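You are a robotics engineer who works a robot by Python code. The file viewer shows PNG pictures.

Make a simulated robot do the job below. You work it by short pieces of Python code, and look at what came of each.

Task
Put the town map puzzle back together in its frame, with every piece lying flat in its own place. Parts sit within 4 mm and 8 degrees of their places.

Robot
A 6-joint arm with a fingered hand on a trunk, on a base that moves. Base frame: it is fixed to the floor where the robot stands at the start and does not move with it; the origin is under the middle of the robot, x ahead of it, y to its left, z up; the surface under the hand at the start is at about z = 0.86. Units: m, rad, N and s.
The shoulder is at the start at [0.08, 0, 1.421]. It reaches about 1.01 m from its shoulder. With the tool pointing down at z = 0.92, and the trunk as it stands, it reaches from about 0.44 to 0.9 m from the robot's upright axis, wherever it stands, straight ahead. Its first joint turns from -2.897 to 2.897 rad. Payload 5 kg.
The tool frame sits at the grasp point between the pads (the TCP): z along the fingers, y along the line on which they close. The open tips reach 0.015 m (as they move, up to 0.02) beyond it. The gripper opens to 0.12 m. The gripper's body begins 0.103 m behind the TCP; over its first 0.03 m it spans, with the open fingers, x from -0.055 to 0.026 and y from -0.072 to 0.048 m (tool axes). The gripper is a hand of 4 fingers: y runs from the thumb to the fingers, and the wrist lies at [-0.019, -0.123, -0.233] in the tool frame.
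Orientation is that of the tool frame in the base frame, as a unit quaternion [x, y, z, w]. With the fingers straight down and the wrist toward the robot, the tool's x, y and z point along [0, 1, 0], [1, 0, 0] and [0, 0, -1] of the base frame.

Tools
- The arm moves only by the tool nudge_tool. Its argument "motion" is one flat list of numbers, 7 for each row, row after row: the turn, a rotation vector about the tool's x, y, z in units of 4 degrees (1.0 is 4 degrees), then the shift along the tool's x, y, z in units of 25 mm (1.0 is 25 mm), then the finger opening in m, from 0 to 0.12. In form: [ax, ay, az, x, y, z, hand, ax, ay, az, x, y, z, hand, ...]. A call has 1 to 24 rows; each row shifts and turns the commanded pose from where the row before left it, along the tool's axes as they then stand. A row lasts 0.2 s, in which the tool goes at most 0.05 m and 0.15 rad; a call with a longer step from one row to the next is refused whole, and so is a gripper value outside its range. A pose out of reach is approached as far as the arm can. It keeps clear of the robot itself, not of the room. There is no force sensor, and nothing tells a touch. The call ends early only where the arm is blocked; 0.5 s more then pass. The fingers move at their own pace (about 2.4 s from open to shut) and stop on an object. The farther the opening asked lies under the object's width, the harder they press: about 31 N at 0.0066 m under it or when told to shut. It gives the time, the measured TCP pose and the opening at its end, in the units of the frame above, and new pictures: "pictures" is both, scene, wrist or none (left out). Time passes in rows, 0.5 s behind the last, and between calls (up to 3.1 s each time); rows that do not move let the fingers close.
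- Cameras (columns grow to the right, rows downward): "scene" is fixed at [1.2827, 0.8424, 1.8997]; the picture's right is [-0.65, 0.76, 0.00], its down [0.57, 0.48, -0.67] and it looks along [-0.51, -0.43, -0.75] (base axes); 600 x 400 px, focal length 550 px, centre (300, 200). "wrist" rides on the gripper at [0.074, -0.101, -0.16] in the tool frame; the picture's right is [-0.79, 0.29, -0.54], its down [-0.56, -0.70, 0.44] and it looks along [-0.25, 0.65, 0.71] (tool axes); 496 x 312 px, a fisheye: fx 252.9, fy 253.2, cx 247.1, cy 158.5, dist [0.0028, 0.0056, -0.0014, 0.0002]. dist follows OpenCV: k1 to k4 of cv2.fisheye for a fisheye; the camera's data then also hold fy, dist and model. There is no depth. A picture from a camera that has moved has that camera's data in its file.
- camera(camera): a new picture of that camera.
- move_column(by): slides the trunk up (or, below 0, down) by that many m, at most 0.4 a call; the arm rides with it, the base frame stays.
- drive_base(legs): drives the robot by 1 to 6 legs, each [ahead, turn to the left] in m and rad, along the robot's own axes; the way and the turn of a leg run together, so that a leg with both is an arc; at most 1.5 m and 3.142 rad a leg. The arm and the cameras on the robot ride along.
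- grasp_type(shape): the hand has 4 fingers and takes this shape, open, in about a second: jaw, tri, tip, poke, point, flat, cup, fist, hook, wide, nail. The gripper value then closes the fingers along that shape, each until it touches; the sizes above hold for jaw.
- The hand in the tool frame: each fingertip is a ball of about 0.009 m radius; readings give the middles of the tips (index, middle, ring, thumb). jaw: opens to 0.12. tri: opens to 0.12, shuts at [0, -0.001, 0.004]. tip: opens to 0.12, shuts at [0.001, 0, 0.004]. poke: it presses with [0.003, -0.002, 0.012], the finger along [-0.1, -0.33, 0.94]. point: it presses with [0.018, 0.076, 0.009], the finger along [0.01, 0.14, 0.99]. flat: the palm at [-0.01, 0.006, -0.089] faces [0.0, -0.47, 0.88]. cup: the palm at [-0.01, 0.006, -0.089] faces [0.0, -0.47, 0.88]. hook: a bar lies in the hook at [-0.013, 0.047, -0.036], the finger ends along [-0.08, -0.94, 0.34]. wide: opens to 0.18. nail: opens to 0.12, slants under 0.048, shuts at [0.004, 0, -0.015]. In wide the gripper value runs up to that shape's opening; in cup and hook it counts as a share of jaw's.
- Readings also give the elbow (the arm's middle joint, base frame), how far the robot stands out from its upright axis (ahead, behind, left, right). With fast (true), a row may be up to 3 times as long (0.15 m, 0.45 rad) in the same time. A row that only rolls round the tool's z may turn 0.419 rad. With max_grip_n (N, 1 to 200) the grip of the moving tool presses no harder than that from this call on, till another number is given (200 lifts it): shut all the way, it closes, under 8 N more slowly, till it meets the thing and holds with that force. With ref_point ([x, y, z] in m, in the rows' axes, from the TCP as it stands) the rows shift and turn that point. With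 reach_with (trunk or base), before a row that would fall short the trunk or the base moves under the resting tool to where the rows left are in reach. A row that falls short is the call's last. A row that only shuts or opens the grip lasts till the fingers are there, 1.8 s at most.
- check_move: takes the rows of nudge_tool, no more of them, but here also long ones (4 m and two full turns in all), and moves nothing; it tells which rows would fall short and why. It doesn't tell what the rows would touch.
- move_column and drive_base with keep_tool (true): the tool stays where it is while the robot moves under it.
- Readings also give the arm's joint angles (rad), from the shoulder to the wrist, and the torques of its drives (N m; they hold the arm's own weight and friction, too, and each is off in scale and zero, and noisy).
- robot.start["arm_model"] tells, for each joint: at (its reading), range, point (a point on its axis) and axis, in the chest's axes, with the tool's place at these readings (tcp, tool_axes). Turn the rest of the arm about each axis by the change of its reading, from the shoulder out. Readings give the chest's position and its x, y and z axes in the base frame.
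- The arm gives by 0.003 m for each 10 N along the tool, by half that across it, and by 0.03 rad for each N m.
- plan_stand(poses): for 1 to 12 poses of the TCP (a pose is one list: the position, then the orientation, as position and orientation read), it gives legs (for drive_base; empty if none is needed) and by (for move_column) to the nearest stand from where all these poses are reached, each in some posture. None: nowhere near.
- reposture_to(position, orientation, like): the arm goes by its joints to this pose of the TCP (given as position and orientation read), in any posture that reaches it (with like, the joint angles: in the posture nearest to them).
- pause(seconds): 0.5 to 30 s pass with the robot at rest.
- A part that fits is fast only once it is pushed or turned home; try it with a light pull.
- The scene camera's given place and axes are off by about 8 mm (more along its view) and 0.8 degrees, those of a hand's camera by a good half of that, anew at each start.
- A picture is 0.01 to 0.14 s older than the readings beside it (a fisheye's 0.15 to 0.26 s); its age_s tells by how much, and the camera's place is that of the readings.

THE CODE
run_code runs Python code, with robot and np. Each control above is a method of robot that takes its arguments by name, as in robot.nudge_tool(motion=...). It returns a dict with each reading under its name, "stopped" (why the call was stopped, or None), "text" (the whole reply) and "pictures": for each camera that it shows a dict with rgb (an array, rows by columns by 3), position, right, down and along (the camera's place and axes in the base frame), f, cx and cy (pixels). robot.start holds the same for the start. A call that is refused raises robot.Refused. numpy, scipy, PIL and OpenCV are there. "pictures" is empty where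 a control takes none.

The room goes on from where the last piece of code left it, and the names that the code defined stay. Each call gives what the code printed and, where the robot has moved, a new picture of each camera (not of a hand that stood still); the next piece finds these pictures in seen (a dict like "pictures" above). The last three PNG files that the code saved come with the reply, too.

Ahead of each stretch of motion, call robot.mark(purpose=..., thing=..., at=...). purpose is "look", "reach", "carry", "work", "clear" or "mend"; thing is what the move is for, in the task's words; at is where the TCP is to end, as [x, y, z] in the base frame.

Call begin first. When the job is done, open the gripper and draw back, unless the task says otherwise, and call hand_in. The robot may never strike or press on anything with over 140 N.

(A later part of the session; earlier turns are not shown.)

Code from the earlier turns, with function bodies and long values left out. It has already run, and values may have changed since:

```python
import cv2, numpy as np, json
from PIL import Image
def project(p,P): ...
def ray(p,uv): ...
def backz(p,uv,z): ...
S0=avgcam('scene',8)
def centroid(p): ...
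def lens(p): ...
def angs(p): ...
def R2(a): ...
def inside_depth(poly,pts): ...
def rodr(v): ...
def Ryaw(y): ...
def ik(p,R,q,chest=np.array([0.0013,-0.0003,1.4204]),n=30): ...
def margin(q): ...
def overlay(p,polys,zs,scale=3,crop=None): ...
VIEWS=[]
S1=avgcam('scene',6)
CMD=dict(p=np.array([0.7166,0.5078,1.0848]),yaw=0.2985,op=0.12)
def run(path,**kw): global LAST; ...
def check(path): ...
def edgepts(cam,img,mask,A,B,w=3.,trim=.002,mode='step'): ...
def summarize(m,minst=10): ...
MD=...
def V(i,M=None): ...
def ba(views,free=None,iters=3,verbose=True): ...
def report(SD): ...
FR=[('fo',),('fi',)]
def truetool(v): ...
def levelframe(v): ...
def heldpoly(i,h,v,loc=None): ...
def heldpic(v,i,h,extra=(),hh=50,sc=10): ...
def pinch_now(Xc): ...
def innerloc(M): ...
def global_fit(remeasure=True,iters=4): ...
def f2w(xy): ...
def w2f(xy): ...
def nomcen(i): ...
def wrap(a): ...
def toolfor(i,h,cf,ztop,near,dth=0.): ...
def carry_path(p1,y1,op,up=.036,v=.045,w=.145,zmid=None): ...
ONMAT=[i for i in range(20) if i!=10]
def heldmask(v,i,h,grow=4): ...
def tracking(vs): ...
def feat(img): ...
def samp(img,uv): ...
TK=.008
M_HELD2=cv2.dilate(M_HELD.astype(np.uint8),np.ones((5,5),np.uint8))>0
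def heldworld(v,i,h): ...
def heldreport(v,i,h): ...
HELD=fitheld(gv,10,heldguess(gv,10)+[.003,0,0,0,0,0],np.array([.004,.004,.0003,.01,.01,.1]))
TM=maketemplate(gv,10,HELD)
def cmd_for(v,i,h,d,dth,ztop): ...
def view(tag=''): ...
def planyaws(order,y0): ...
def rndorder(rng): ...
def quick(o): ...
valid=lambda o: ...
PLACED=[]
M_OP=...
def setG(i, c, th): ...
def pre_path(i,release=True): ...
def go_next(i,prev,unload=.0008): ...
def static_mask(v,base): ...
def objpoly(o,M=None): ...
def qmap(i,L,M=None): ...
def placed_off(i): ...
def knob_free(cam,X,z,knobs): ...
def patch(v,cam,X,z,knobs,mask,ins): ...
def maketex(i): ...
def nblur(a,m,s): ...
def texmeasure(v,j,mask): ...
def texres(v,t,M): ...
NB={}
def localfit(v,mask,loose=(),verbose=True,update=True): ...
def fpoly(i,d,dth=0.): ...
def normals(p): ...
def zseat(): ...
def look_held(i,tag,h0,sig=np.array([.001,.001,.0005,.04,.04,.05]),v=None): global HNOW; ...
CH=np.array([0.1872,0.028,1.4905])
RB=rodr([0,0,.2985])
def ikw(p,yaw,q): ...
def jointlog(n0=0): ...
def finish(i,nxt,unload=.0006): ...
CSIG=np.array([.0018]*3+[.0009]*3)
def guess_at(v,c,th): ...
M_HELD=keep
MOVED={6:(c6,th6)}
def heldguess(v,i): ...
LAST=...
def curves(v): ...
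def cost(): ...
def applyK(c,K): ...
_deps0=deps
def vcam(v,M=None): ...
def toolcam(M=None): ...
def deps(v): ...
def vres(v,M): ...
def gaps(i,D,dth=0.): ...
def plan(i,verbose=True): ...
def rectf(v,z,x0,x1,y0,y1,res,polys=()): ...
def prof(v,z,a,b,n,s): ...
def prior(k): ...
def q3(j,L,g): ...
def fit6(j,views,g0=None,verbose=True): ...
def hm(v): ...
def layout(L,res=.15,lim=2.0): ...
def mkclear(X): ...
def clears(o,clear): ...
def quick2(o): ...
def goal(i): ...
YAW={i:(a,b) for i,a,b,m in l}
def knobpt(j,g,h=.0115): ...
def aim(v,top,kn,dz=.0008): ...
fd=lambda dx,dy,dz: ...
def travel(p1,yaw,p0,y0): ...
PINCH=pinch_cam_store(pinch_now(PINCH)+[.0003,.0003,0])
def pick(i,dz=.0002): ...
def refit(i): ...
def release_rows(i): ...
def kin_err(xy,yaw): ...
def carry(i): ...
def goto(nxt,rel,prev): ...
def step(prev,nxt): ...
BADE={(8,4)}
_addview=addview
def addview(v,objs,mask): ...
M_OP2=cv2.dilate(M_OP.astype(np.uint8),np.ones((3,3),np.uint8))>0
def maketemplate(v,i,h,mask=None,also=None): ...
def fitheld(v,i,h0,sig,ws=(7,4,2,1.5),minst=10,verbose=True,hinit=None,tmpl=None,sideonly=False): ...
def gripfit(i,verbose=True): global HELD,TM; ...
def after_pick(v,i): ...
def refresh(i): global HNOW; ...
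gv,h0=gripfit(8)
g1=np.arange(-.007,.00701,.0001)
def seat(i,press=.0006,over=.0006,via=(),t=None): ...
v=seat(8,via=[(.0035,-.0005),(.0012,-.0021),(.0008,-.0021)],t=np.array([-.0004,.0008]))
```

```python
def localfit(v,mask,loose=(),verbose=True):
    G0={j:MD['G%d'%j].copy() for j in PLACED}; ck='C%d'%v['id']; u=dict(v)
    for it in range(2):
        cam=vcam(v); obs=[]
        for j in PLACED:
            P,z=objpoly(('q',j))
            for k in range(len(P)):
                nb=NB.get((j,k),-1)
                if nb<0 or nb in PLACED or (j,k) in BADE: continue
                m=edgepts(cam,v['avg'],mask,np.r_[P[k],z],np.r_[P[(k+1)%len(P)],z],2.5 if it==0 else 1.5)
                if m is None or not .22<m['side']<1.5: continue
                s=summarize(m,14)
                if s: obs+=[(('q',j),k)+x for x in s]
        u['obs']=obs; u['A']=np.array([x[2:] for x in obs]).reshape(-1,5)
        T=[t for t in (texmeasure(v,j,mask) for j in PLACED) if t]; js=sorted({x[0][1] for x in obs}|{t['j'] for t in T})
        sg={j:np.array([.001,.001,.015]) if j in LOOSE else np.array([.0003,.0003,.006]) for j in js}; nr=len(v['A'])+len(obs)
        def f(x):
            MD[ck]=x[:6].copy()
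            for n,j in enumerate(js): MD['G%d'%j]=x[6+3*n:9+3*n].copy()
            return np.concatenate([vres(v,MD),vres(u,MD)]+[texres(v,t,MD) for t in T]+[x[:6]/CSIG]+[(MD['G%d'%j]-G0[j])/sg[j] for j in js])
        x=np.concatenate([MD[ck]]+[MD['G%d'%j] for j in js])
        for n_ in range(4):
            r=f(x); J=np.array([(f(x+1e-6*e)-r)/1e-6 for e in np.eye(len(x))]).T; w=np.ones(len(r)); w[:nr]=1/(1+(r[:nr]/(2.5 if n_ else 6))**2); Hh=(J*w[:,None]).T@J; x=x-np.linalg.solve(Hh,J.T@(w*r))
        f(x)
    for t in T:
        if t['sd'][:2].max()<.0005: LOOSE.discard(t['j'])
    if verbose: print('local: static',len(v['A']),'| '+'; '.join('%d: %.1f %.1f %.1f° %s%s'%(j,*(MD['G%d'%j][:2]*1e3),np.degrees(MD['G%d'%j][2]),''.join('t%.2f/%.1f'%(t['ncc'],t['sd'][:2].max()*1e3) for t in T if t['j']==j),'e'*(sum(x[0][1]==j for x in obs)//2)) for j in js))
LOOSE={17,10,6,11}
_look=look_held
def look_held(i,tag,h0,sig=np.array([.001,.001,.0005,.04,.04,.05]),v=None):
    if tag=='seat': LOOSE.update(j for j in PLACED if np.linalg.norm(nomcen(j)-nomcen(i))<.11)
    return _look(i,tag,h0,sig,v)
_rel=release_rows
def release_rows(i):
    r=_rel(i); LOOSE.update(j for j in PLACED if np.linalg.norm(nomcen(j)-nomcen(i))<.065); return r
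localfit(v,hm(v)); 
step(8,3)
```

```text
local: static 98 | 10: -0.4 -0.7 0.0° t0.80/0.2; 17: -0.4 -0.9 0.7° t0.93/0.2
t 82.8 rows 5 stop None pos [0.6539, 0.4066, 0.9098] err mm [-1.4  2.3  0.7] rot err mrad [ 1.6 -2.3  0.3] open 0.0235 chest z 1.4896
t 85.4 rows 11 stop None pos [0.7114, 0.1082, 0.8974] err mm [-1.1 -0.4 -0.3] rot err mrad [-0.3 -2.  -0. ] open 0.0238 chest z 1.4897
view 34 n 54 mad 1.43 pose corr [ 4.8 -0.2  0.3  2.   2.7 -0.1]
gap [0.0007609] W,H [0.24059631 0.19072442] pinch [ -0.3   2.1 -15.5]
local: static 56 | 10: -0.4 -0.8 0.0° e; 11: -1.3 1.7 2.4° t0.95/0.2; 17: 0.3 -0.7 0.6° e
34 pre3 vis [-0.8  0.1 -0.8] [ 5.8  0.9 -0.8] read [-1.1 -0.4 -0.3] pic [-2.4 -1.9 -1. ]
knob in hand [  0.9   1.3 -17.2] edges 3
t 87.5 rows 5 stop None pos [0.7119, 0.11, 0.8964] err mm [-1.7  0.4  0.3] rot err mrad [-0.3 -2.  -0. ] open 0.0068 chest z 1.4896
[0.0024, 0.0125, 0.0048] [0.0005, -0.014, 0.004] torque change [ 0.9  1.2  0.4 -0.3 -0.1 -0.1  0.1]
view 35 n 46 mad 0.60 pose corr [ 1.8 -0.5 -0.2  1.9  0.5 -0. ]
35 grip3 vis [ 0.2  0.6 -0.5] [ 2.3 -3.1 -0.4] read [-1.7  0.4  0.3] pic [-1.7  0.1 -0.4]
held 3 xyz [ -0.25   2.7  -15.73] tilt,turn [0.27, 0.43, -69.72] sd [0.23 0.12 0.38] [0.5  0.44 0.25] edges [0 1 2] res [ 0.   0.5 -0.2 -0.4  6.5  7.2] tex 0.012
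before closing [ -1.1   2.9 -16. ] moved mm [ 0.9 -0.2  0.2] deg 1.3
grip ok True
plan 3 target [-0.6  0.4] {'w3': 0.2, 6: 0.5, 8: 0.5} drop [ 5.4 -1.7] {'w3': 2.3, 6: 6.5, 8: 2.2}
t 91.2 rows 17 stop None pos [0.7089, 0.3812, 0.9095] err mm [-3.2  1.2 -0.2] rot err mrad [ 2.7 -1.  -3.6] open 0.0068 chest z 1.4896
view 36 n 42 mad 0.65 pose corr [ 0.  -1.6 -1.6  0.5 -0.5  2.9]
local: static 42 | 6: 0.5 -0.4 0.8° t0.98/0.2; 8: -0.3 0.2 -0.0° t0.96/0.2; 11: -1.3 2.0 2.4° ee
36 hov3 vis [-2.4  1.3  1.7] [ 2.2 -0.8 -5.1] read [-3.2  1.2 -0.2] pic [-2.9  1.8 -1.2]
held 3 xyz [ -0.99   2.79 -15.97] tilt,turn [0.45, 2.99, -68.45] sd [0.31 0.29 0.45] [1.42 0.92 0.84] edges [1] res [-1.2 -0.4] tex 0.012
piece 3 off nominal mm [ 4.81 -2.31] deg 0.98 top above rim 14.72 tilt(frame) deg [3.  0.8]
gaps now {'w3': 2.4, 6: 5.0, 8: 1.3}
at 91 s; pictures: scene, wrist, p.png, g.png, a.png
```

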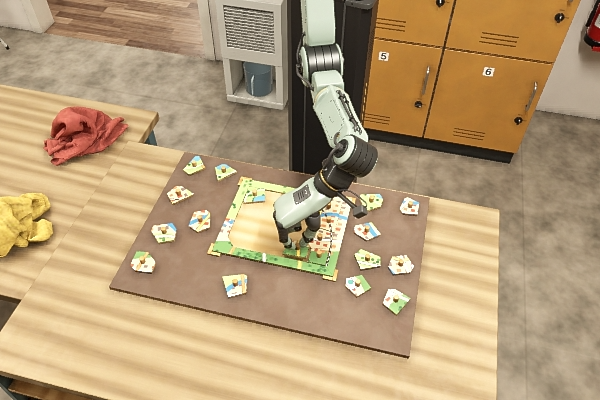

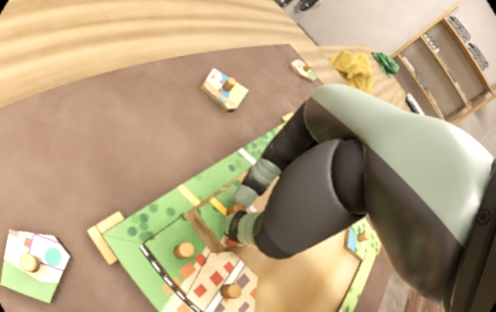

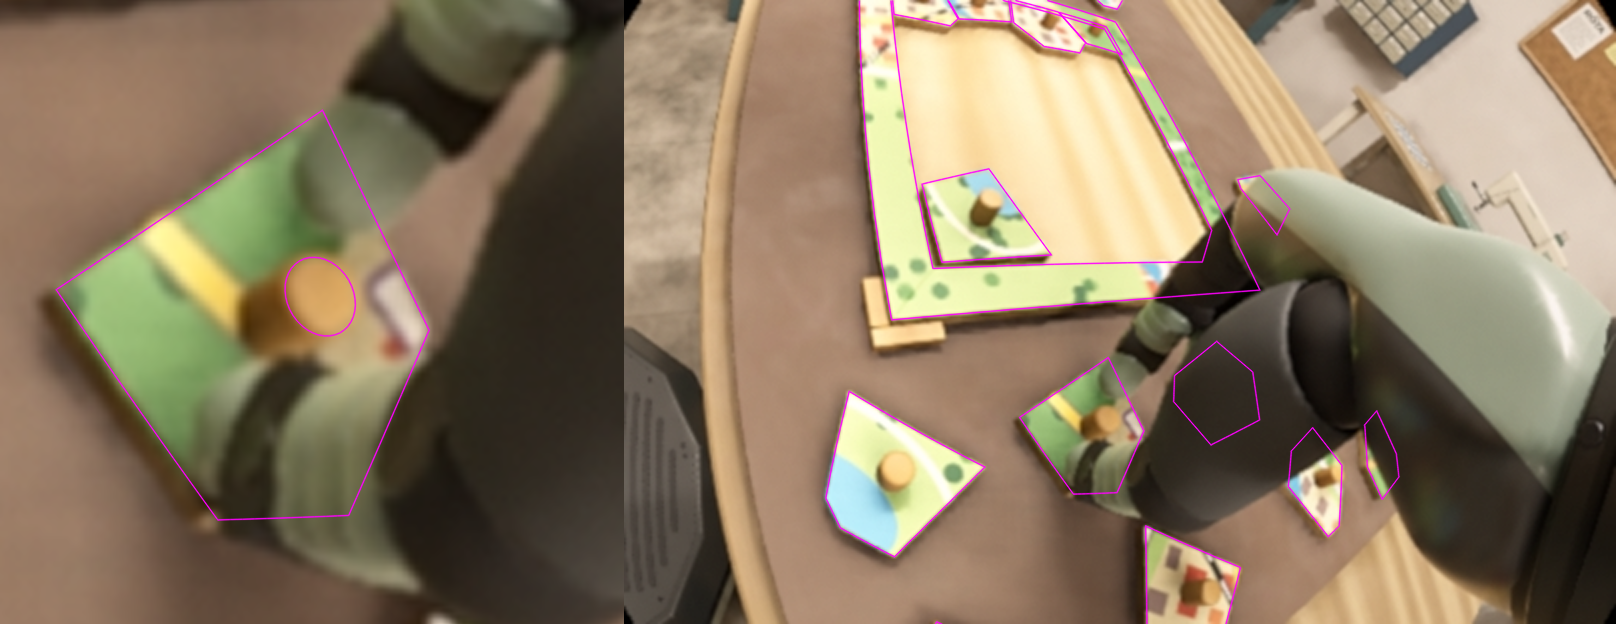

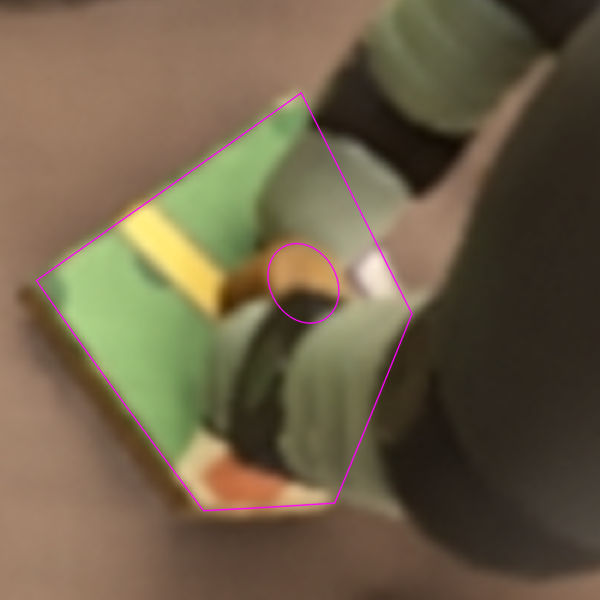

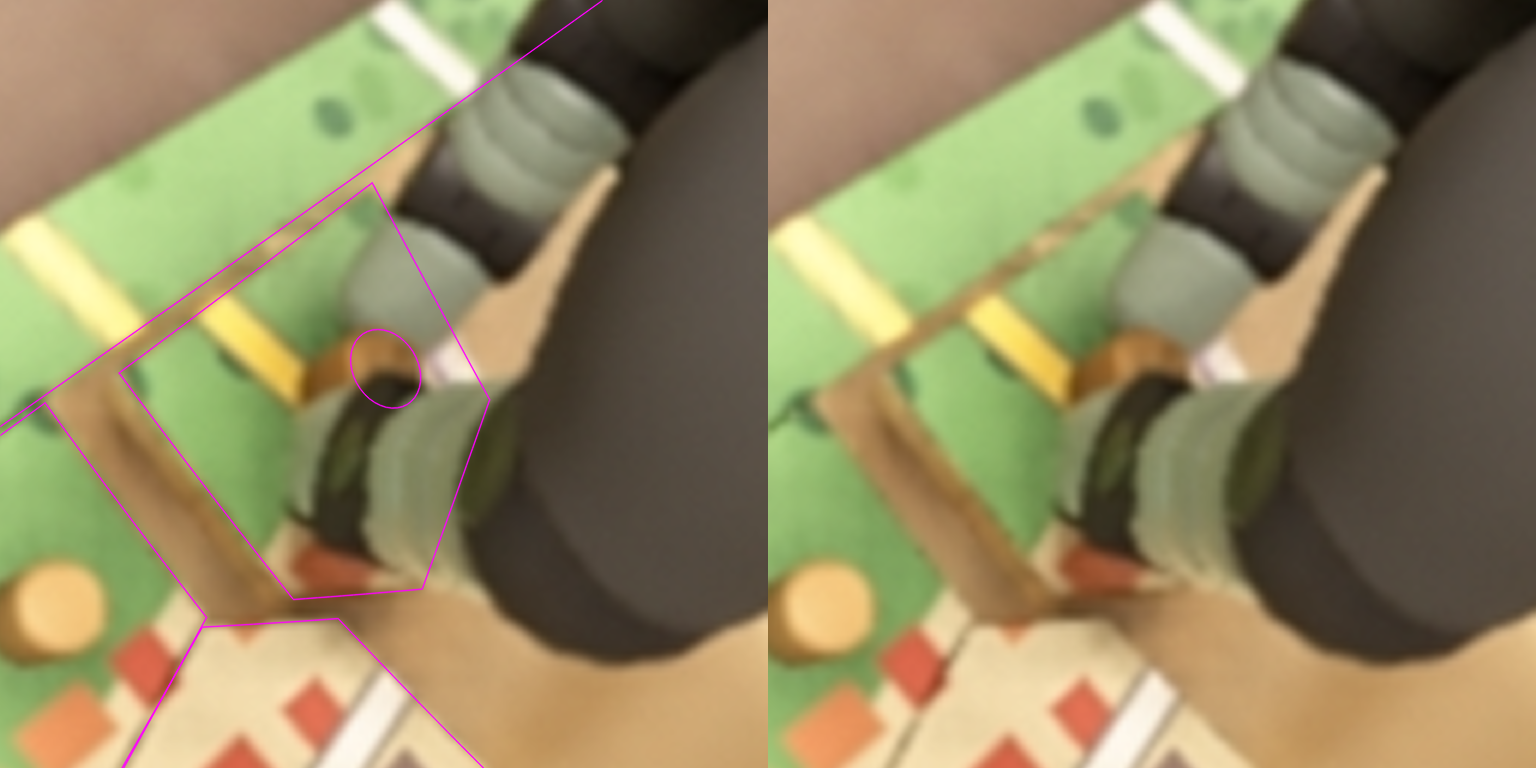

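```python
def maketemplate(v,i,h,mask=None,also=None):
    L=V(i)-centroid(V(i)); g=np.arange(-.045,.045,.0008); G=np.stack(np.meshgrid(g,g),-1).reshape(-1,2); cam=vcam(v); P=heldpoly(i,h,v); N=normals(L); Nw=normals(P[:,:2])
    side=((cam['position'][:2]-P[:,:2])*Nw).sum(1)/(cam['position'][2]-P[:,2]); dep=-(G@N.T-(N*L).sum(1)); vis=side>.28
    G=G[(dep>np.where(vis,.0002,.0016)).all(1)]; lum=(inside_depth(L,G)>.0016)*1.; G=np.c_[G,np.zeros(len(G))]
    for k in np.where(vis)[0]:
        a,b=L[k],L[(k+1)%len(L)]; n=np.linalg.norm(b-a); t=np.arange(.002,n-.002,.0008)/n
        for z in np.arange(.0005/side[k],TK-.0016/side[k],.0008/side[k]): G=np.vstack([G,np.c_[a+t[:,None]*(b-a),np.full(len(t),-z)]]); lum=np.r_[lum,np.zeros(len(t))]
    X=heldpoly(i,h,v,G); uv=project(cam,X); q=np.round(uv).astype(int); ok=~(M_HELD2 if mask is None else mask)[q[:,1],q[:,0]]
    c=heldpoly(i,h,v,np.zeros((1,2)))[0]; ok&=knob_free(cam,X[:,:2],c[2],[c[:2]])
    if also is not None: q=np.round(project(vcam(also[0]),heldpoly(i,also[1],also[0],G))).astype(int); ok&=~M_HELD2[q[:,1],q[:,0]]
    G=G[ok]; uv=uv[ok]; lum=lum[ok]; D=np.linalg.norm(uv[:,None]-uv[None],axis=2); K=np.exp(-.5*(D/3.3)**2); KL=K*lum; K/=K.sum(1,keepdims=True); KL/=np.maximum(KL.sum(1,keepdims=True),1e-6)
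    T=dict(G=G,K=K,KL=KL,lum=lum); T['f']=hp(T,samp(feat(v['avg']),uv)); return T
def hp(T,x): return np.c_[x[:,:2]-T['K']@x[:,:2],(x[:,2]-T['KL']@x[:,2])*T['lum']]
def fitheld(v,i,h0,sig,ws=(7,4,2,1.5),minst=10,verbose=True,hinit=None,tmpl=None,sideonly=False):
    cam=vcam(v); img=v['avg'].astype(np.float32); h=np.array(h0 if hinit is None else hinit,float); F=feat(img); pl,Rl=levelframe(v); L=V(i)-centroid(V(i)); L=np.c_[L,np.zeros(len(L))]
    tf=lambda X,h:(X@(rodr([h[3],h[4],0])@rodr([0,0,h[5]])).T+h[:3])@Rl.T+pl; st=np.array([.0001]*3+[.004]*3)
    for w in ws:
        P=tf(L,h); obs=[]
        for k in range(len(P)):
            if (i,k) in BADE: continue
            m=edgepts(cam,img,M_HELD,P[k],P[(k+1)%len(P)],w,trim=.0015)
            if m is None or (sideonly and m['side']<.15): continue
            s=summarize(m,minst)
            if s: obs+=[(k,)+x for x in s]
        A=np.array(obs).reshape(-1,6); k=A[:,0].astype(int); d=ray(cam,A[:,1:3]); sv=np.clip(A[:,5]/.2,0,1); sg=np.hypot(A[:,4],sv*.12)*(1.3 if sideonly else .7)
        def f(h):
            P=tf(L,h)-cam['position']; n=np.cross(P[k],P[(k+1)%len(P)]); n/=np.linalg.norm(n,axis=1,keepdims=True)
            r=((n*d).sum(1)*253-MD['bias'][0]*(1-sv)-MD['bias'][1]*sv)/sg
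            return np.r_[r,[] if tmpl is None else ((hp(tmpl,samp(F,project(cam,tf(tmpl['G'],h))))-tmpl['f'])/.08).ravel()]
        for it in range(6):
            r=f(h); J=np.array([(f(h+e)-f(h-e))/(2*e.sum()) for e in np.diag(st)]).T; sc=np.r_[np.full(len(k),2.*max(1,w/1.5)),np.full(len(r)-len(k),.5)]; wt=1/(1+(r/sc)**2)
            Hh=(J*wt[:,None]).T@J+np.diag(1/sig**2); h=h-np.linalg.solve(Hh,J.T@(wt*r)+(h-h0)/sig**2)
    sd=np.sqrt(np.diag(np.linalg.inv(Hh)))
    if verbose: print('held',i,'xyz',(h[:3]*1e3).round(2),'tilt,turn',np.degrees(h[3:]).round(2).tolist(),'sd',(sd[:3]*1e3).round(2),np.degrees(sd[3:]).round(2),'edges',k[::2],'res',r[:len(k)].round(1),'tex %.3f'%(r[len(k):].std()*.08) if tmpl is not None else '')
    v['hobs']=A; v['h']=h; v['held']=i; return h
refit(3); gripfit(3)
g11=fit6(11,[(VIEWS[n],hm(VIEWS[n])) for n in (34,35,36)])
v=VIEWS[-1]; u=VIEWS[34]
Image.fromarray(np.hstack([rectf(u,MD['zf'][0],.17,.265,-.025,.07,.00015,[innerloc(MD)]),rectf(VIEWS[29],MD['zf'][0],.17,.265,-.025,.07,.00015,[innerloc(MD)])])).save('b.png')
Image.fromarray(heldpic(v,3,HNOW,sc=7)).save('a.png')
```

```text
gap [0.00074409] W,H,b [240.6 190.6  21.8] zf-zp [1.]
local: static 42 | 6: 0.5 -0.4 0.9° t0.98/0.2; 8: -0.3 0.2 -0.1° t0.96/0.2; 11: -1.3 2.1 2.4° ee
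held 3 xyz [ -1.02   2.69 -16.21] tilt,turn [0.76, 4.2, -68.97] sd [0.28 0.26 0.43] [1.14 0.64 0.67] edges [1] res [-0.2 -0.1] tex 0.023
piece 3 off nominal mm [ 4.73 -2.32] deg 0.44 top above rim 14.54 tilt(frame) deg [4.2 1. ]
held 3 xyz [ -0.18   2.6  -15.81] tilt,turn [0.23, 0.54, -69.65] sd [0.21 0.11 0.36] [0.47 0.41 0.23] edges [0 1 2] res [-0.1  0.6  0.1 -0.3  6.9  7.5] tex 0.016
piece 11 views 3 xy  -1.4   1.8 turn  2.8 dz -0.1 (0.1) slope -0.0  0.1 (0.2 0.2) corners dz [-0.1 -0.1 -0.2 -0. ]
at 91 s; pictures: b.png, a.png
```

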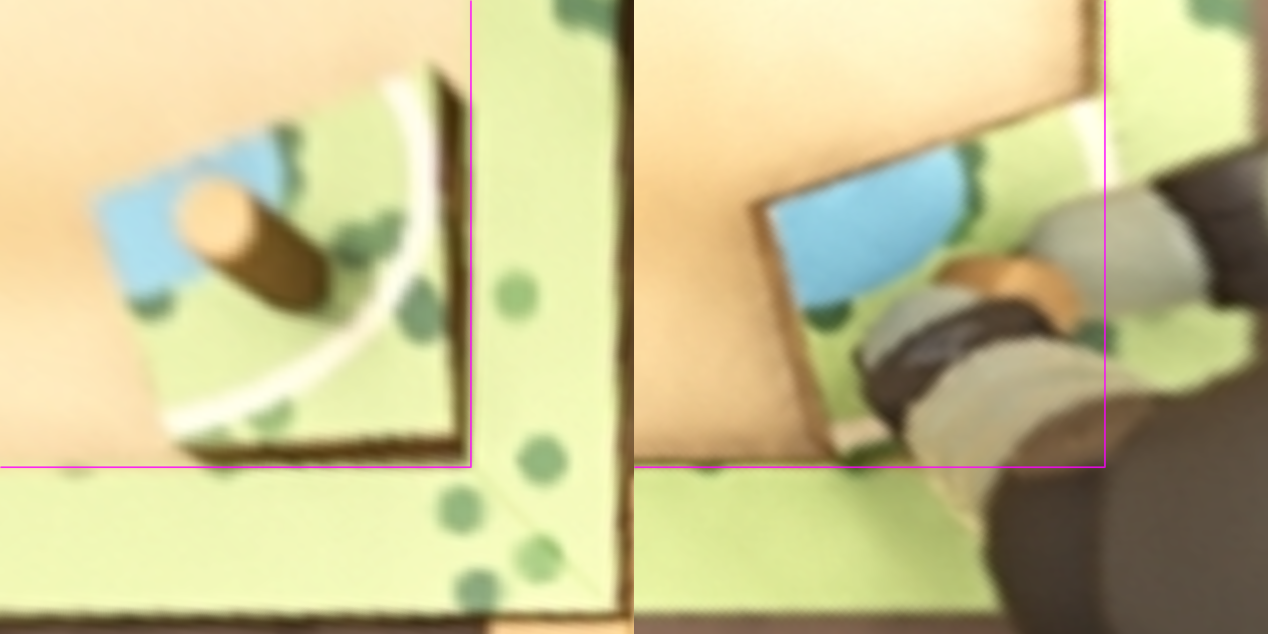

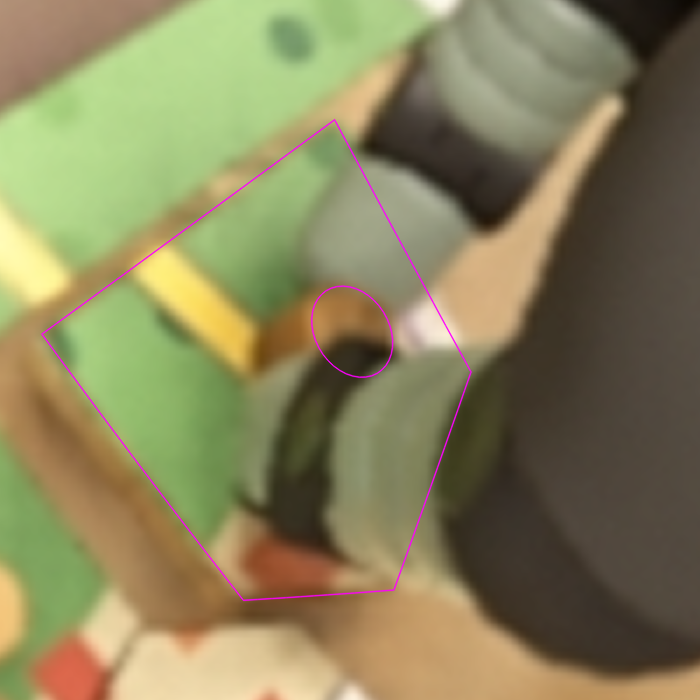

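```python
MD['G11']=g11[:3].copy()
v=seat(3,over=.0003)
```

```text
plan 3 target [0.1 0.4] {'w3': 0.1, 6: 0.1, 8: 1.1} drop [ 5.2 -1.7] {'w3': 2.2, 6: 5.2, 8: 2.2}
t 92.9 rows 7 stop None pos [0.7111, 0.3862, 0.8996] err mm [-1.5  0.6  2. ] rot err mrad [-0.1 -4.5 -2.1] open 0.0076 chest z 1.4897
torque change [-1.6 -1.2  0.7 -2.2  0.6  0.2  0.3]
view 37 n 42 mad 0.83 pose corr [ 0.6 -1.7  1.9 -1.1  0.7  0.6]
local: static 42 | 6: 0.4 -0.4 1.1° t0.98/0.2; 8: -0.2 0.2 -0.1° t0.95/0.2; 11: -1.3 2.1 2.8° ee
37 seat3 vis [-2.9  0.4  2.4] [ 2.3 -1.9 -3.7] read [-1.5  0.6  2. ] pic [-1.8 -0.3  1.8]
held 3 xyz [ -0.27   2.54 -16.39] tilt,turn [0.64, 3.21, -69.57] sd [0.28 0.25 0.43] [1.15 0.65 0.65] edges [1] res [1.3 0.4] tex 0.033
piece 3 off nominal mm [ 1.16 -0.16] deg -0.52 top above rim 3.01 tilt(frame) deg [3.3 0.6]
gaps now {'w3': 0.5, 6: 1.0, 8: 1.1}
at 93 s; pictures: scene, wrist, a.png
```

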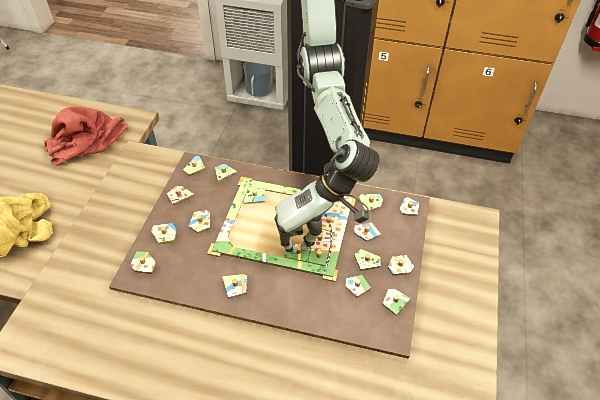

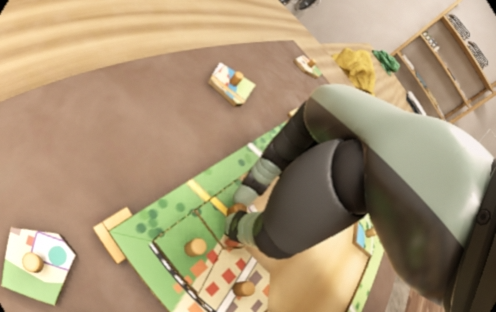

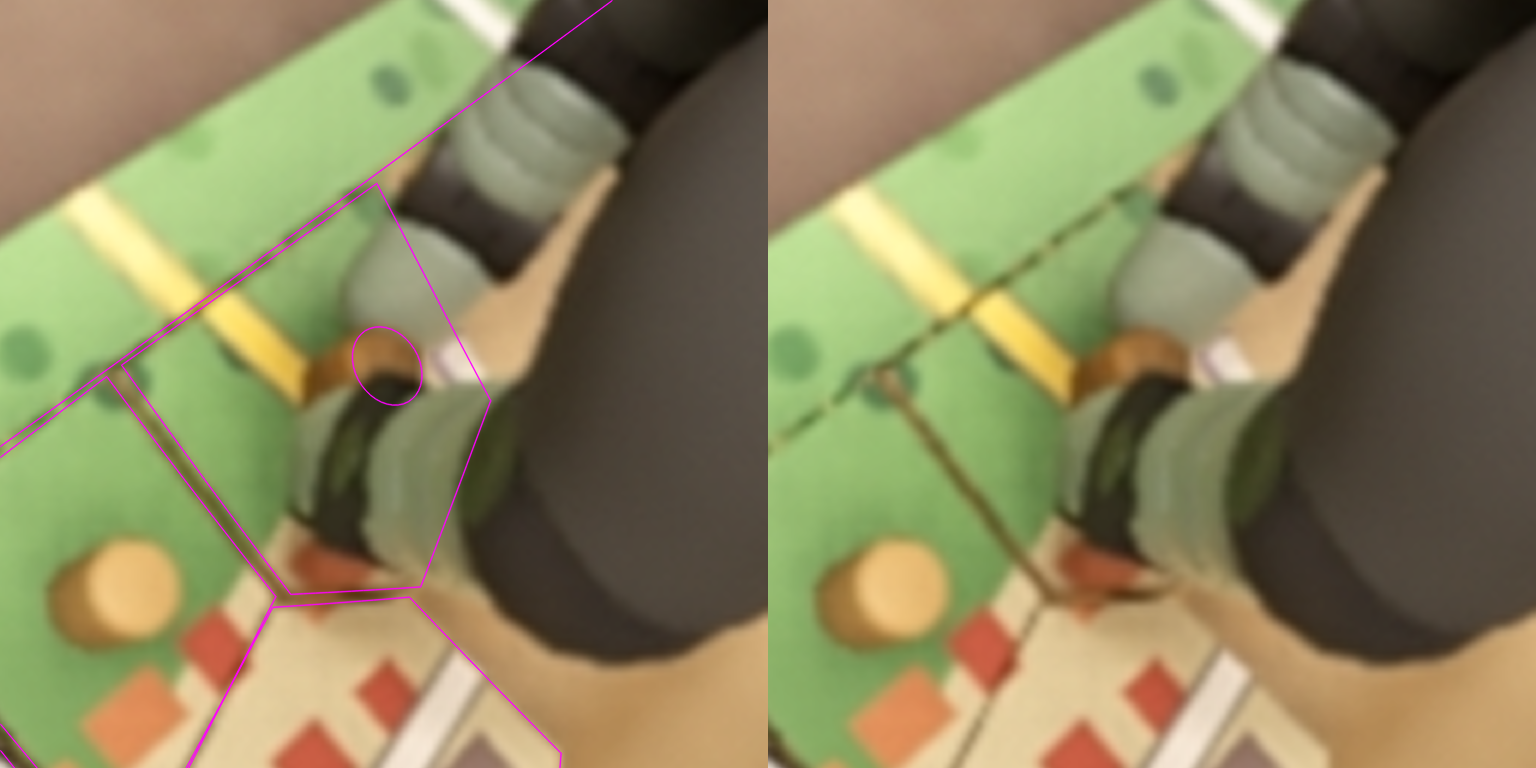

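```python
def goto(nxt,rel,prev):
    yaw=YAW[nxt][0]; pn=pinch_now(PINCH); p1=np.r_[centroid(V(nxt))-R2(yaw)@pn[:2],MD['zp'][0]-pn[2]+.004]; p1=p1-kin_err(p1,yaw)
    path=travel(p1,yaw,rel[-1][0],rel[-1][1]); assert len(path)<=24,len(path)
    tx=check(path); assert 'every row is in reach' in tx,tx
    robot.mark(purpose='clear',thing='puzzle piece %d'%prev,at=rel[-1][0].tolist()); run(rel,max_grip_n=2)
    robot.mark(purpose='reach',thing='puzzle piece %d'%nxt,at=(p1-[0,0,.003]).tolist()); run(path,max_grip_n=6)
    v=view('pre%d'%nxt); addview(v,[('m',j) for j in ONMAT]+FR,static_mask(v,M_OP))
    SD=global_fit(); print('gap',MD['gap'],'W,H',MD['fr'][3:5],'pinch',(pinch_now(PINCH)*1e3).round(1)); localfit(v,M_OP); tracking([v])
    h0=heldguess(v,nxt); ne=sum(x[0]==('m',nxt) for x in v['obs'])//2; print('knob in hand',(h0[:3]*1e3).round(1),'edges',ne)
    Image.fromarray(np.hstack([heldpic(v,nxt,h0,hh=52,sc=6),overlay(vcam(v),*zip(*[objpoly(o) for o in v['objs']+[('q',j) for j in PLACED]]),scale=2)])).save('p.png')
    return ne>=2 and np.abs(h0[:2]-pinch_now(PINCH)[:2]).max()<.005
def release_rows(i,slide=True):
    v=VIEWS[-1]; c,th,n=heldworld(v,i,HNOW); d=w2f(c[:2])-nomcen(i); dth=wrap(th-MD['fr'][2]-MD['N%d'%i][2]); t,_=plan(i,False)
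    hv=[u for u in VIEWS if u.get('tag')=='hov%d'%i][-1]; unload=float(np.clip((hv['read']['joint torques'][3]-v['read']['joint torques'][3])*.00055,.0002,.002))
    if slide and (np.linalg.norm(t-d)>.0009 or abs(dth)>.025):
        t=d+(t-d)*.75; p,y=cmd_for(v,i,HNOW,t,0,c[2]+unload); print('last slide',((t-d)*1e3).round(1)); d=t; dth=0
    else: p,y=CMD['p']+[0,0,unload],CMD['yaw']
    MD['G%d'%i]=np.r_[d,dth]
    if i not in PLACED: PLACED.append(i)
    LOOSE.update(j for j in PLACED if np.linalg.norm(nomcen(j)-nomcen(i))<.065)
    return [(p,y,0.),(p,y,0.),(p,y,.024),(p,y,.024),(p,y,.024),(p+[0,0,.009],y,.024)]
# the long turn of piece 7: test both ends first
for xy,yy,z in ((centroid(V(7)),YAW[7][0],.896),(centroid(V(7)),YAW[7][0],.935),(f2w(nomcen(7)),YAW[7][1],.899),(f2w(nomcen(7)),YAW[7][1],.935)):
    q,ok=ik(RB.T@(np.r_[xy,z]-CH),RB.T@Ryaw(yy),ikw(np.r_[xy,z],yy*.5,LAST['joint angles']),np.zeros(3),80); print(ok,q.round(2),round(margin(q),2))
ok=goto(7,release_rows(3),3) and pick(7)
```

```text
True [ 0.02  0.71  0.    0.74 -0.64 -1.28  1.37] 0.71
True [ 0.02  0.68  0.    0.91 -0.62 -1.39  1.29] 0.62
True [ 0.12  0.55  0.    1.05  0.63 -1.77 -1.79] 0.24
True [ 0.12  0.54  0.    1.16  0.64 -1.85 -1.73] 0.15
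last slide [-0.8  0.4]
t 95.5 rows 6 stop None pos [0.7106, 0.3873, 0.9083] err mm [-2.   0.8  0.5] rot err mrad [0.  0.  2.2] open 0.0254 chest z 1.4896
t 98.4 rows 12 stop None pos [0.9537, 0.1311, 0.8995] err mm [-1.7  1.6  0.9] rot err mrad [ 0.6 -1.9  0.4] open 0.0257 chest z 1.4896
view 38 n 20 mad 0.94 pose corr [-1.3  1.   1.2 -0.9  0.8  0.6]
gap [0.00074341] W,H [0.24053571 0.19064063] pinch [ -0.2   1.9 -15.5]
local: static 20 | 
38 pre7 vis [-2.7  2.2  1.6] [-1.3 -0.5  0.9] read [-1.7  1.6  0.9] pic [-1.9  1.5  0.9]
knob in hand [ -0.5   2.  -20.7] edges 4
t 100.1 rows 5 stop None pos [0.9561, 0.1301, 0.8953] err mm [0.7 0.4 1.7] rot err mrad [ 1.2 -3.8  0.4] open 0.0072 chest z 1.4897
[0.0022, 0.0118, 0.0049] [0.0, -0.0184, 0.0034] torque change [-0.4 -2.4  0.3 -3.1  0.4  0.  -0.1]
view 39 n 10 mad 0.40 pose corr [ 0.1  0.5 -0.6 -1.   1.5 -0.6]
39 grip7 vis [-1.5  1.8  1.9] [-1.2 -4.3  1.2] read [0.7 0.4 1.7] pic [-0.5  0.4  2.5]
held 7 xyz [ -0.76   0.87 -15.88] tilt,turn [-0.25, 0.83, 54.51] sd [0.19 0.11 0.31] [0.48 0.31 0.2 ] edges [0 3 4 5] res [ 0.3  1.4 -3.   2.5 -0.   0.8 -1.  -0.5] tex 0.010
before closing [ -1.3   1.1 -16. ] moved mm [ 0.5 -0.2  0.1] deg -0.4
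grip ok True
at 100 s; pictures: scene, wrist, p.png, a.png, g.png
```

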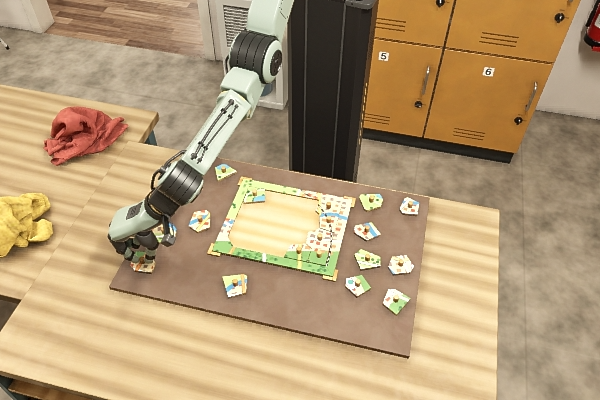

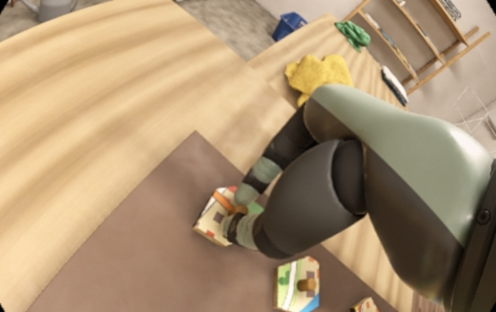

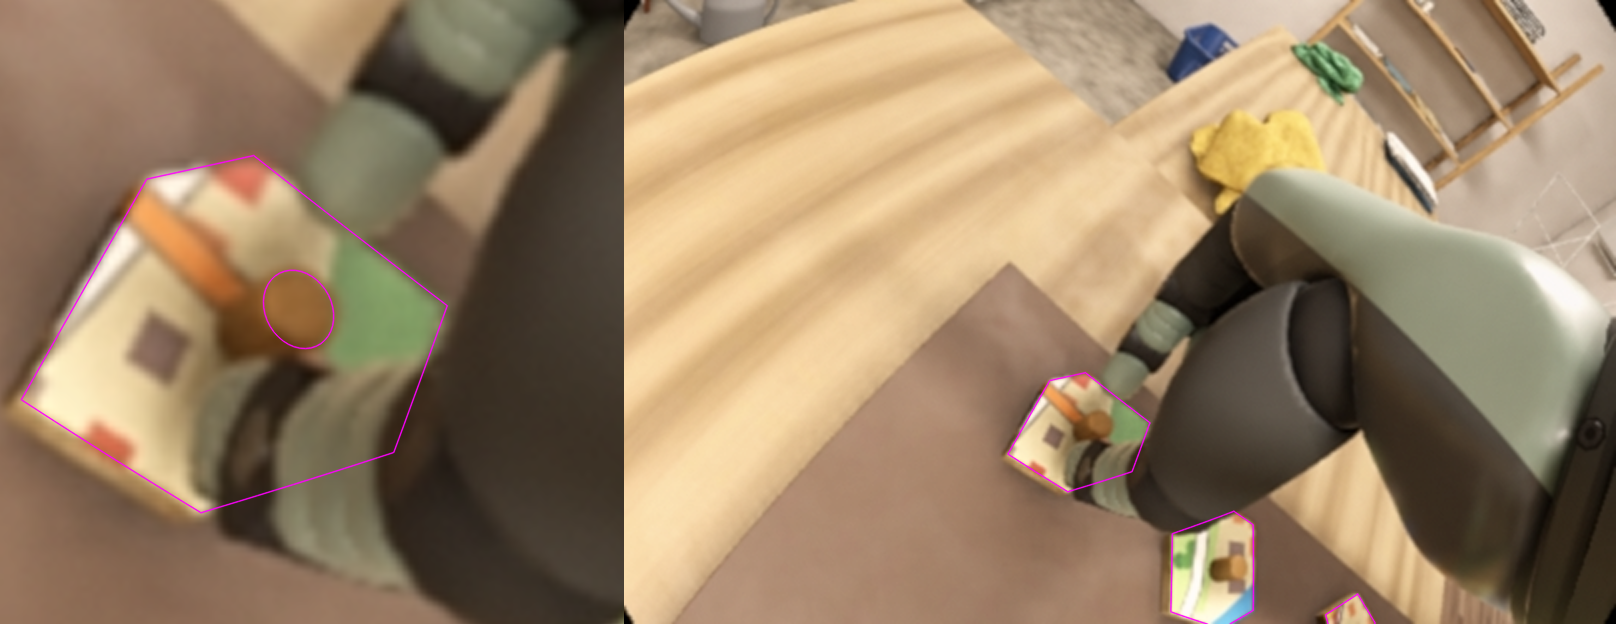

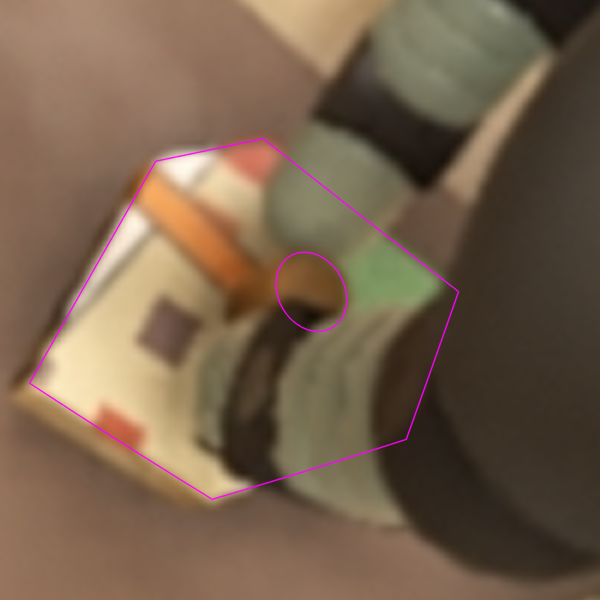

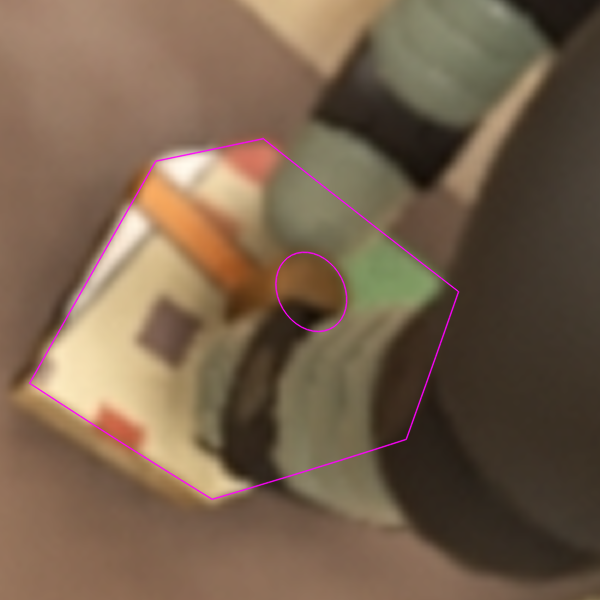

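```python
mc=backz(vcam(S0),np.array([[429.5,197],[185,152],[110,287],[409,354]]),MD['zp'][0]-.008)[:,:2]; e=mc[1]-mc[0]; print(lens(mc),angs(mc))
MD['mat']=np.array([*mc[0],np.arctan2(e[1],e[0]),np.linalg.norm(e),np.linalg.norm(mc[2]-mc[1]),-.008])
_objpoly1=objpoly; _deps1=_deps0
def objpoly(o,M=None):
    if o[0]!='mt': return _objpoly1(o,M)
    M=M or MD; x,y,a,W,H,dz=M['mat']; return (np.array([[0,0],[W,0],[W,H],[0,H]])@R2(a).T+[x,y])[::-1],M['zp'][0]+dz
def deps(v):
    ks={'bias','DS'} if v.get('model')!='fisheye' else {'bias','DW','K','C%d'%v['id']}
    for o in {x[0] for x in v['obs']}: ks|={'zp','V%d'%o[1]} if o[0]=='m' else {'mat','zp'} if o[0]=='mt' else {'fr','zf'}
    return ks
def measure(v,w=3.):
    cam=vcam(v); img=v['avg'].astype(np.float32); obs=[]
    for o in v['objs']:
        P,z=objpoly(o)
        for k in range(len(P)):
            if (o,k) in v.get('skip',()): continue
            A=np.r_[P[k],z]; B=np.r_[P[(k+1)%len(P)],z]; segs=[(A,B)]
            if o[0] in('fo','fi','mt'):
                L=np.linalg.norm(B-A); e=(B-A)/L
                if o[0]=='fo': A,B=A+e*.023,B-e*.023
                if o[0]=='fi' and k==4: B=A+e*.095
                n=max(1,int(np.linalg.norm(B-A)/(.09 if o[0]=='mt' else .05))); segs=[(A+(B-A)*j/n,A+(B-A)*(j+1)/n) for j in range(n)]
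            for A,B in segs:
                m=edgepts(cam,img,v.get('mask'),A,B,w if o[0]!='mt' else max(w,MTW),trim=.002)
                if m is None or abs(m['side'])>(2.2 if o[0]=='mt' else 1.6): continue
                if o[0]=='fi' and (np.median(m['ppm'])<.85 or v.get('model')!='fisheye'): continue
                if o[0]=='mt':
                    if m['side']<.1: continue
                    m['side']=0.
                s=summarize(m,14 if o[0]=='fi' else 10)
                if s: obs+=[(o,k)+x for x in s]
    v['obs']=obs; v['A']=np.array([x[2:] for x in obs]).reshape(-1,5); return len(obs)
FR=[('fo',),('fi',),('mt',)]; VV=[u for u in VIEWS if 'objs' in u]
for u in VV: u['objs']=u['objs']+[('mt',)]
for MTW in (6,3,1.5):
    for u in VV: measure(u,1.5)
    ba(VV,free=['mat'],verbose=False)
SD=global_fit(); report(SD); print(MD['mat'],SD['mat'],cost(),'gap',MD['gap'])
rr=np.concatenate([[e for x,e in zip(u['obs'],vres(u,MD)) if x[0][0]=='mt'] for u in VV]); print(len(rr),np.median(np.abs(rr))*1.48)
_curves=curves
gripfit(7); v=carry(7)
```

```text
[0.65638389 0.43883727 0.65433392 0.43555089] [89.73514736 89.99413861 89.71768558 90.55302845]
DW [-0.3  0.1  2.1  2.6  2.1  2.7] +- [0.7 0.8 0.6 1.3 1.1 1.7]
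zp [879.7] +- [2.4]
zf [880.7] +- [2.4]
fr [  529.4   378.  -1133.8   240.6   190.6    21.8    24.3] +- [0.2 0.2 0.8 0.2 0.2 0.  0.2]
bias [ 62.1 203.8 105.9 186. ] +- [ 9.9 13.7 56.6 69.8]
[ 0.36384832  0.53203758 -1.13385108  0.66046043  0.44073611 -0.00869732] [0.00035631 0.00036062 0.00077733 0.00051639 0.00034655 0.00006621] (2866, 1273.0, 0.583) gap [0.0007467]
460 0.41662893458889444
held 7 xyz [ -0.72   0.86 -15.94] tilt,turn [-0.15, 0.65, 54.57] sd [0.19 0.11 0.32] [0.48 0.31 0.2 ] edges [0 3 4 5] res [ 0.6  1.7 -3.7  2.  -0.7  0.1 -1.4 -0.7] tex 0.010
plan 7 target [0.4 0.1] {'w1': 0.1, 'w2': 0.1, 'w3': 0.5} drop [-1.7 -1.7] {'w1': 2.2, 'w2': 2.9, 'w3': 2.3}
t 105.2 rows 24 stop None pos [0.764, 0.2559, 0.9118] err mm [-1.3  0.8 -0.2] rot err mrad [-4.8  2.9 -3.7] open 0.0039 chest z 1.4896
view 40 n 84 mad 0.86 pose corr [ 0.3  2.7 -0.1  1.1  1.   2.7]
local: static 84 | 3: 0.2 0.3 0.3° ee; 8: -0.2 0.3 -0.2° ee; 10: -0.4 -0.8 0.0° ee; 11: -1.5 2.1 2.7° t0.96/0.2; 17: -0.5 -0.9 0.3° e
40 hov7 vis [0.4 1.5 2.7] [-0.4  6.1 -2.7] read [-1.3  0.8 -0.2] pic [-0.6  0.5 -0. ]
held 7 xyz [ -1.94   1.29 -16.12] tilt,turn [-2.13, 1.72, 55.52] sd [0.27 0.16 0.43] [0.97 0.44 0.27] edges [4 5] res [-2.2 -0.  -1.2 -1.6] tex 0.013
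piece 7 off nominal mm [-0.66 -0.93] deg 0.80 top above rim 17.82 tilt(frame) deg [-1.5 -1.9]
gaps now {'w1': 0.9, 'w2': 1.4, 'w3': 1.5}
at 105 s; pictures: scene, wrist, a.png
```

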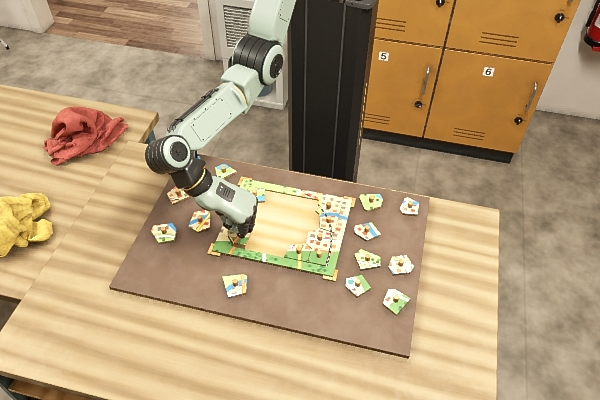

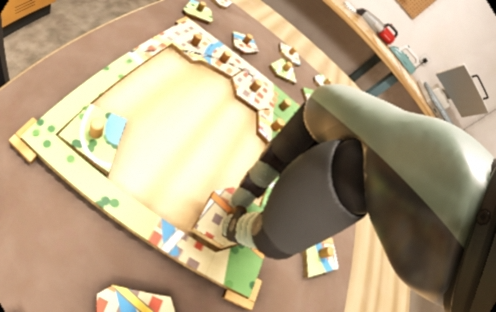

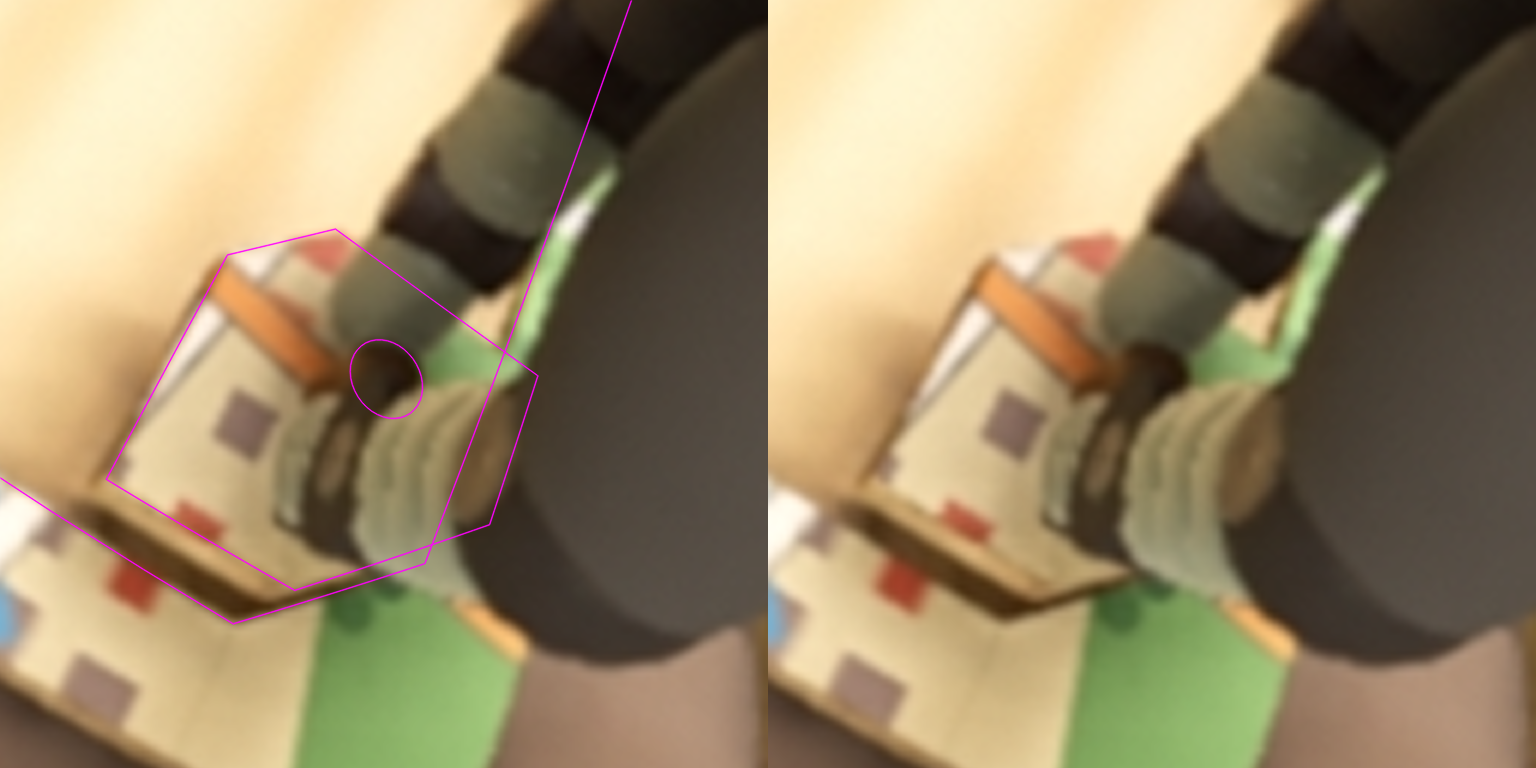

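```python
refit(7); v=seat(7,over=.0002)
```

```text
gap [0.0007527] W,H,b [240.6 190.6  21.8] zf-zp [1.1]
local: static 84 | 3: 0.2 0.3 0.5° ee; 8: -0.1 0.3 -0.2° ee; 10: -0.4 -0.9 0.0° ee; 11: -1.5 2.0 2.6° t0.96/0.2; 17: -0.6 -0.9 -0.0° e
held 7 xyz [ -1.89   1.17 -16.22] tilt,turn [-2.13, 1.68, 55.54] sd [0.27 0.16 0.43] [0.97 0.44 0.28] edges [4 5] res [-2.1 -0.  -1.2 -1.6] tex 0.013
piece 7 off nominal mm [-0.69 -0.9 ] deg 0.81 top above rim 17.69 tilt(frame) deg [-1.5 -1.9]
plan 7 target [0.4 0.1] {'w1': 0.2, 'w2': 0.2, 'w3': 0.5} drop [-1.7 -1.7] {'w1': 2.3, 'w2': 2.9, 'w3': 2.3}
t 106.8 rows 7 stop None pos [0.7654, 0.2568, 0.9001] err mm [-1.5  2.4  3.4] rot err mrad [ 6.3 -0.6  0.2] open 0.0034 chest z 1.4897
torque change [ 1.7 -2.5 -0.3 -1.8 -0.6  0.4 -0.3]
view 41 n 78 mad 0.69 pose corr [-1.6  2.4  1.   0.2  1.1  0.1]
local: static 78 | 3: 0.7 0.9 0.9° ee; 8: -0.1 0.4 -0.3° ee; 10: -0.5 -1.0 0.0° ee; 11: -1.6 2.1 2.6° t0.95/0.2
41 seat7 vis [-0.2  2.5  3.2] [5.9 0.9 0.7] read [-1.5  2.4  3.4] pic [-0.5  1.4  3.1]
held 7 xyz [ -1.88   1.49 -16.21] tilt,turn [-0.89, 0.58, 55.39] sd [0.26 0.16 0.43] [0.9  0.44 0.27] edges [4 5] res [-0.8 -0.4 -0.3 -0. ] tex 0.017
piece 7 off nominal mm [-0.75  0.02] deg 0.04 top above rim 3.01 tilt(frame) deg [-0.2 -1. ]
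gaps now {'w1': 1.3, 'w2': 1.0, 'w3': 0.6}
at 107 s; pictures: scene, wrist, a.png
```

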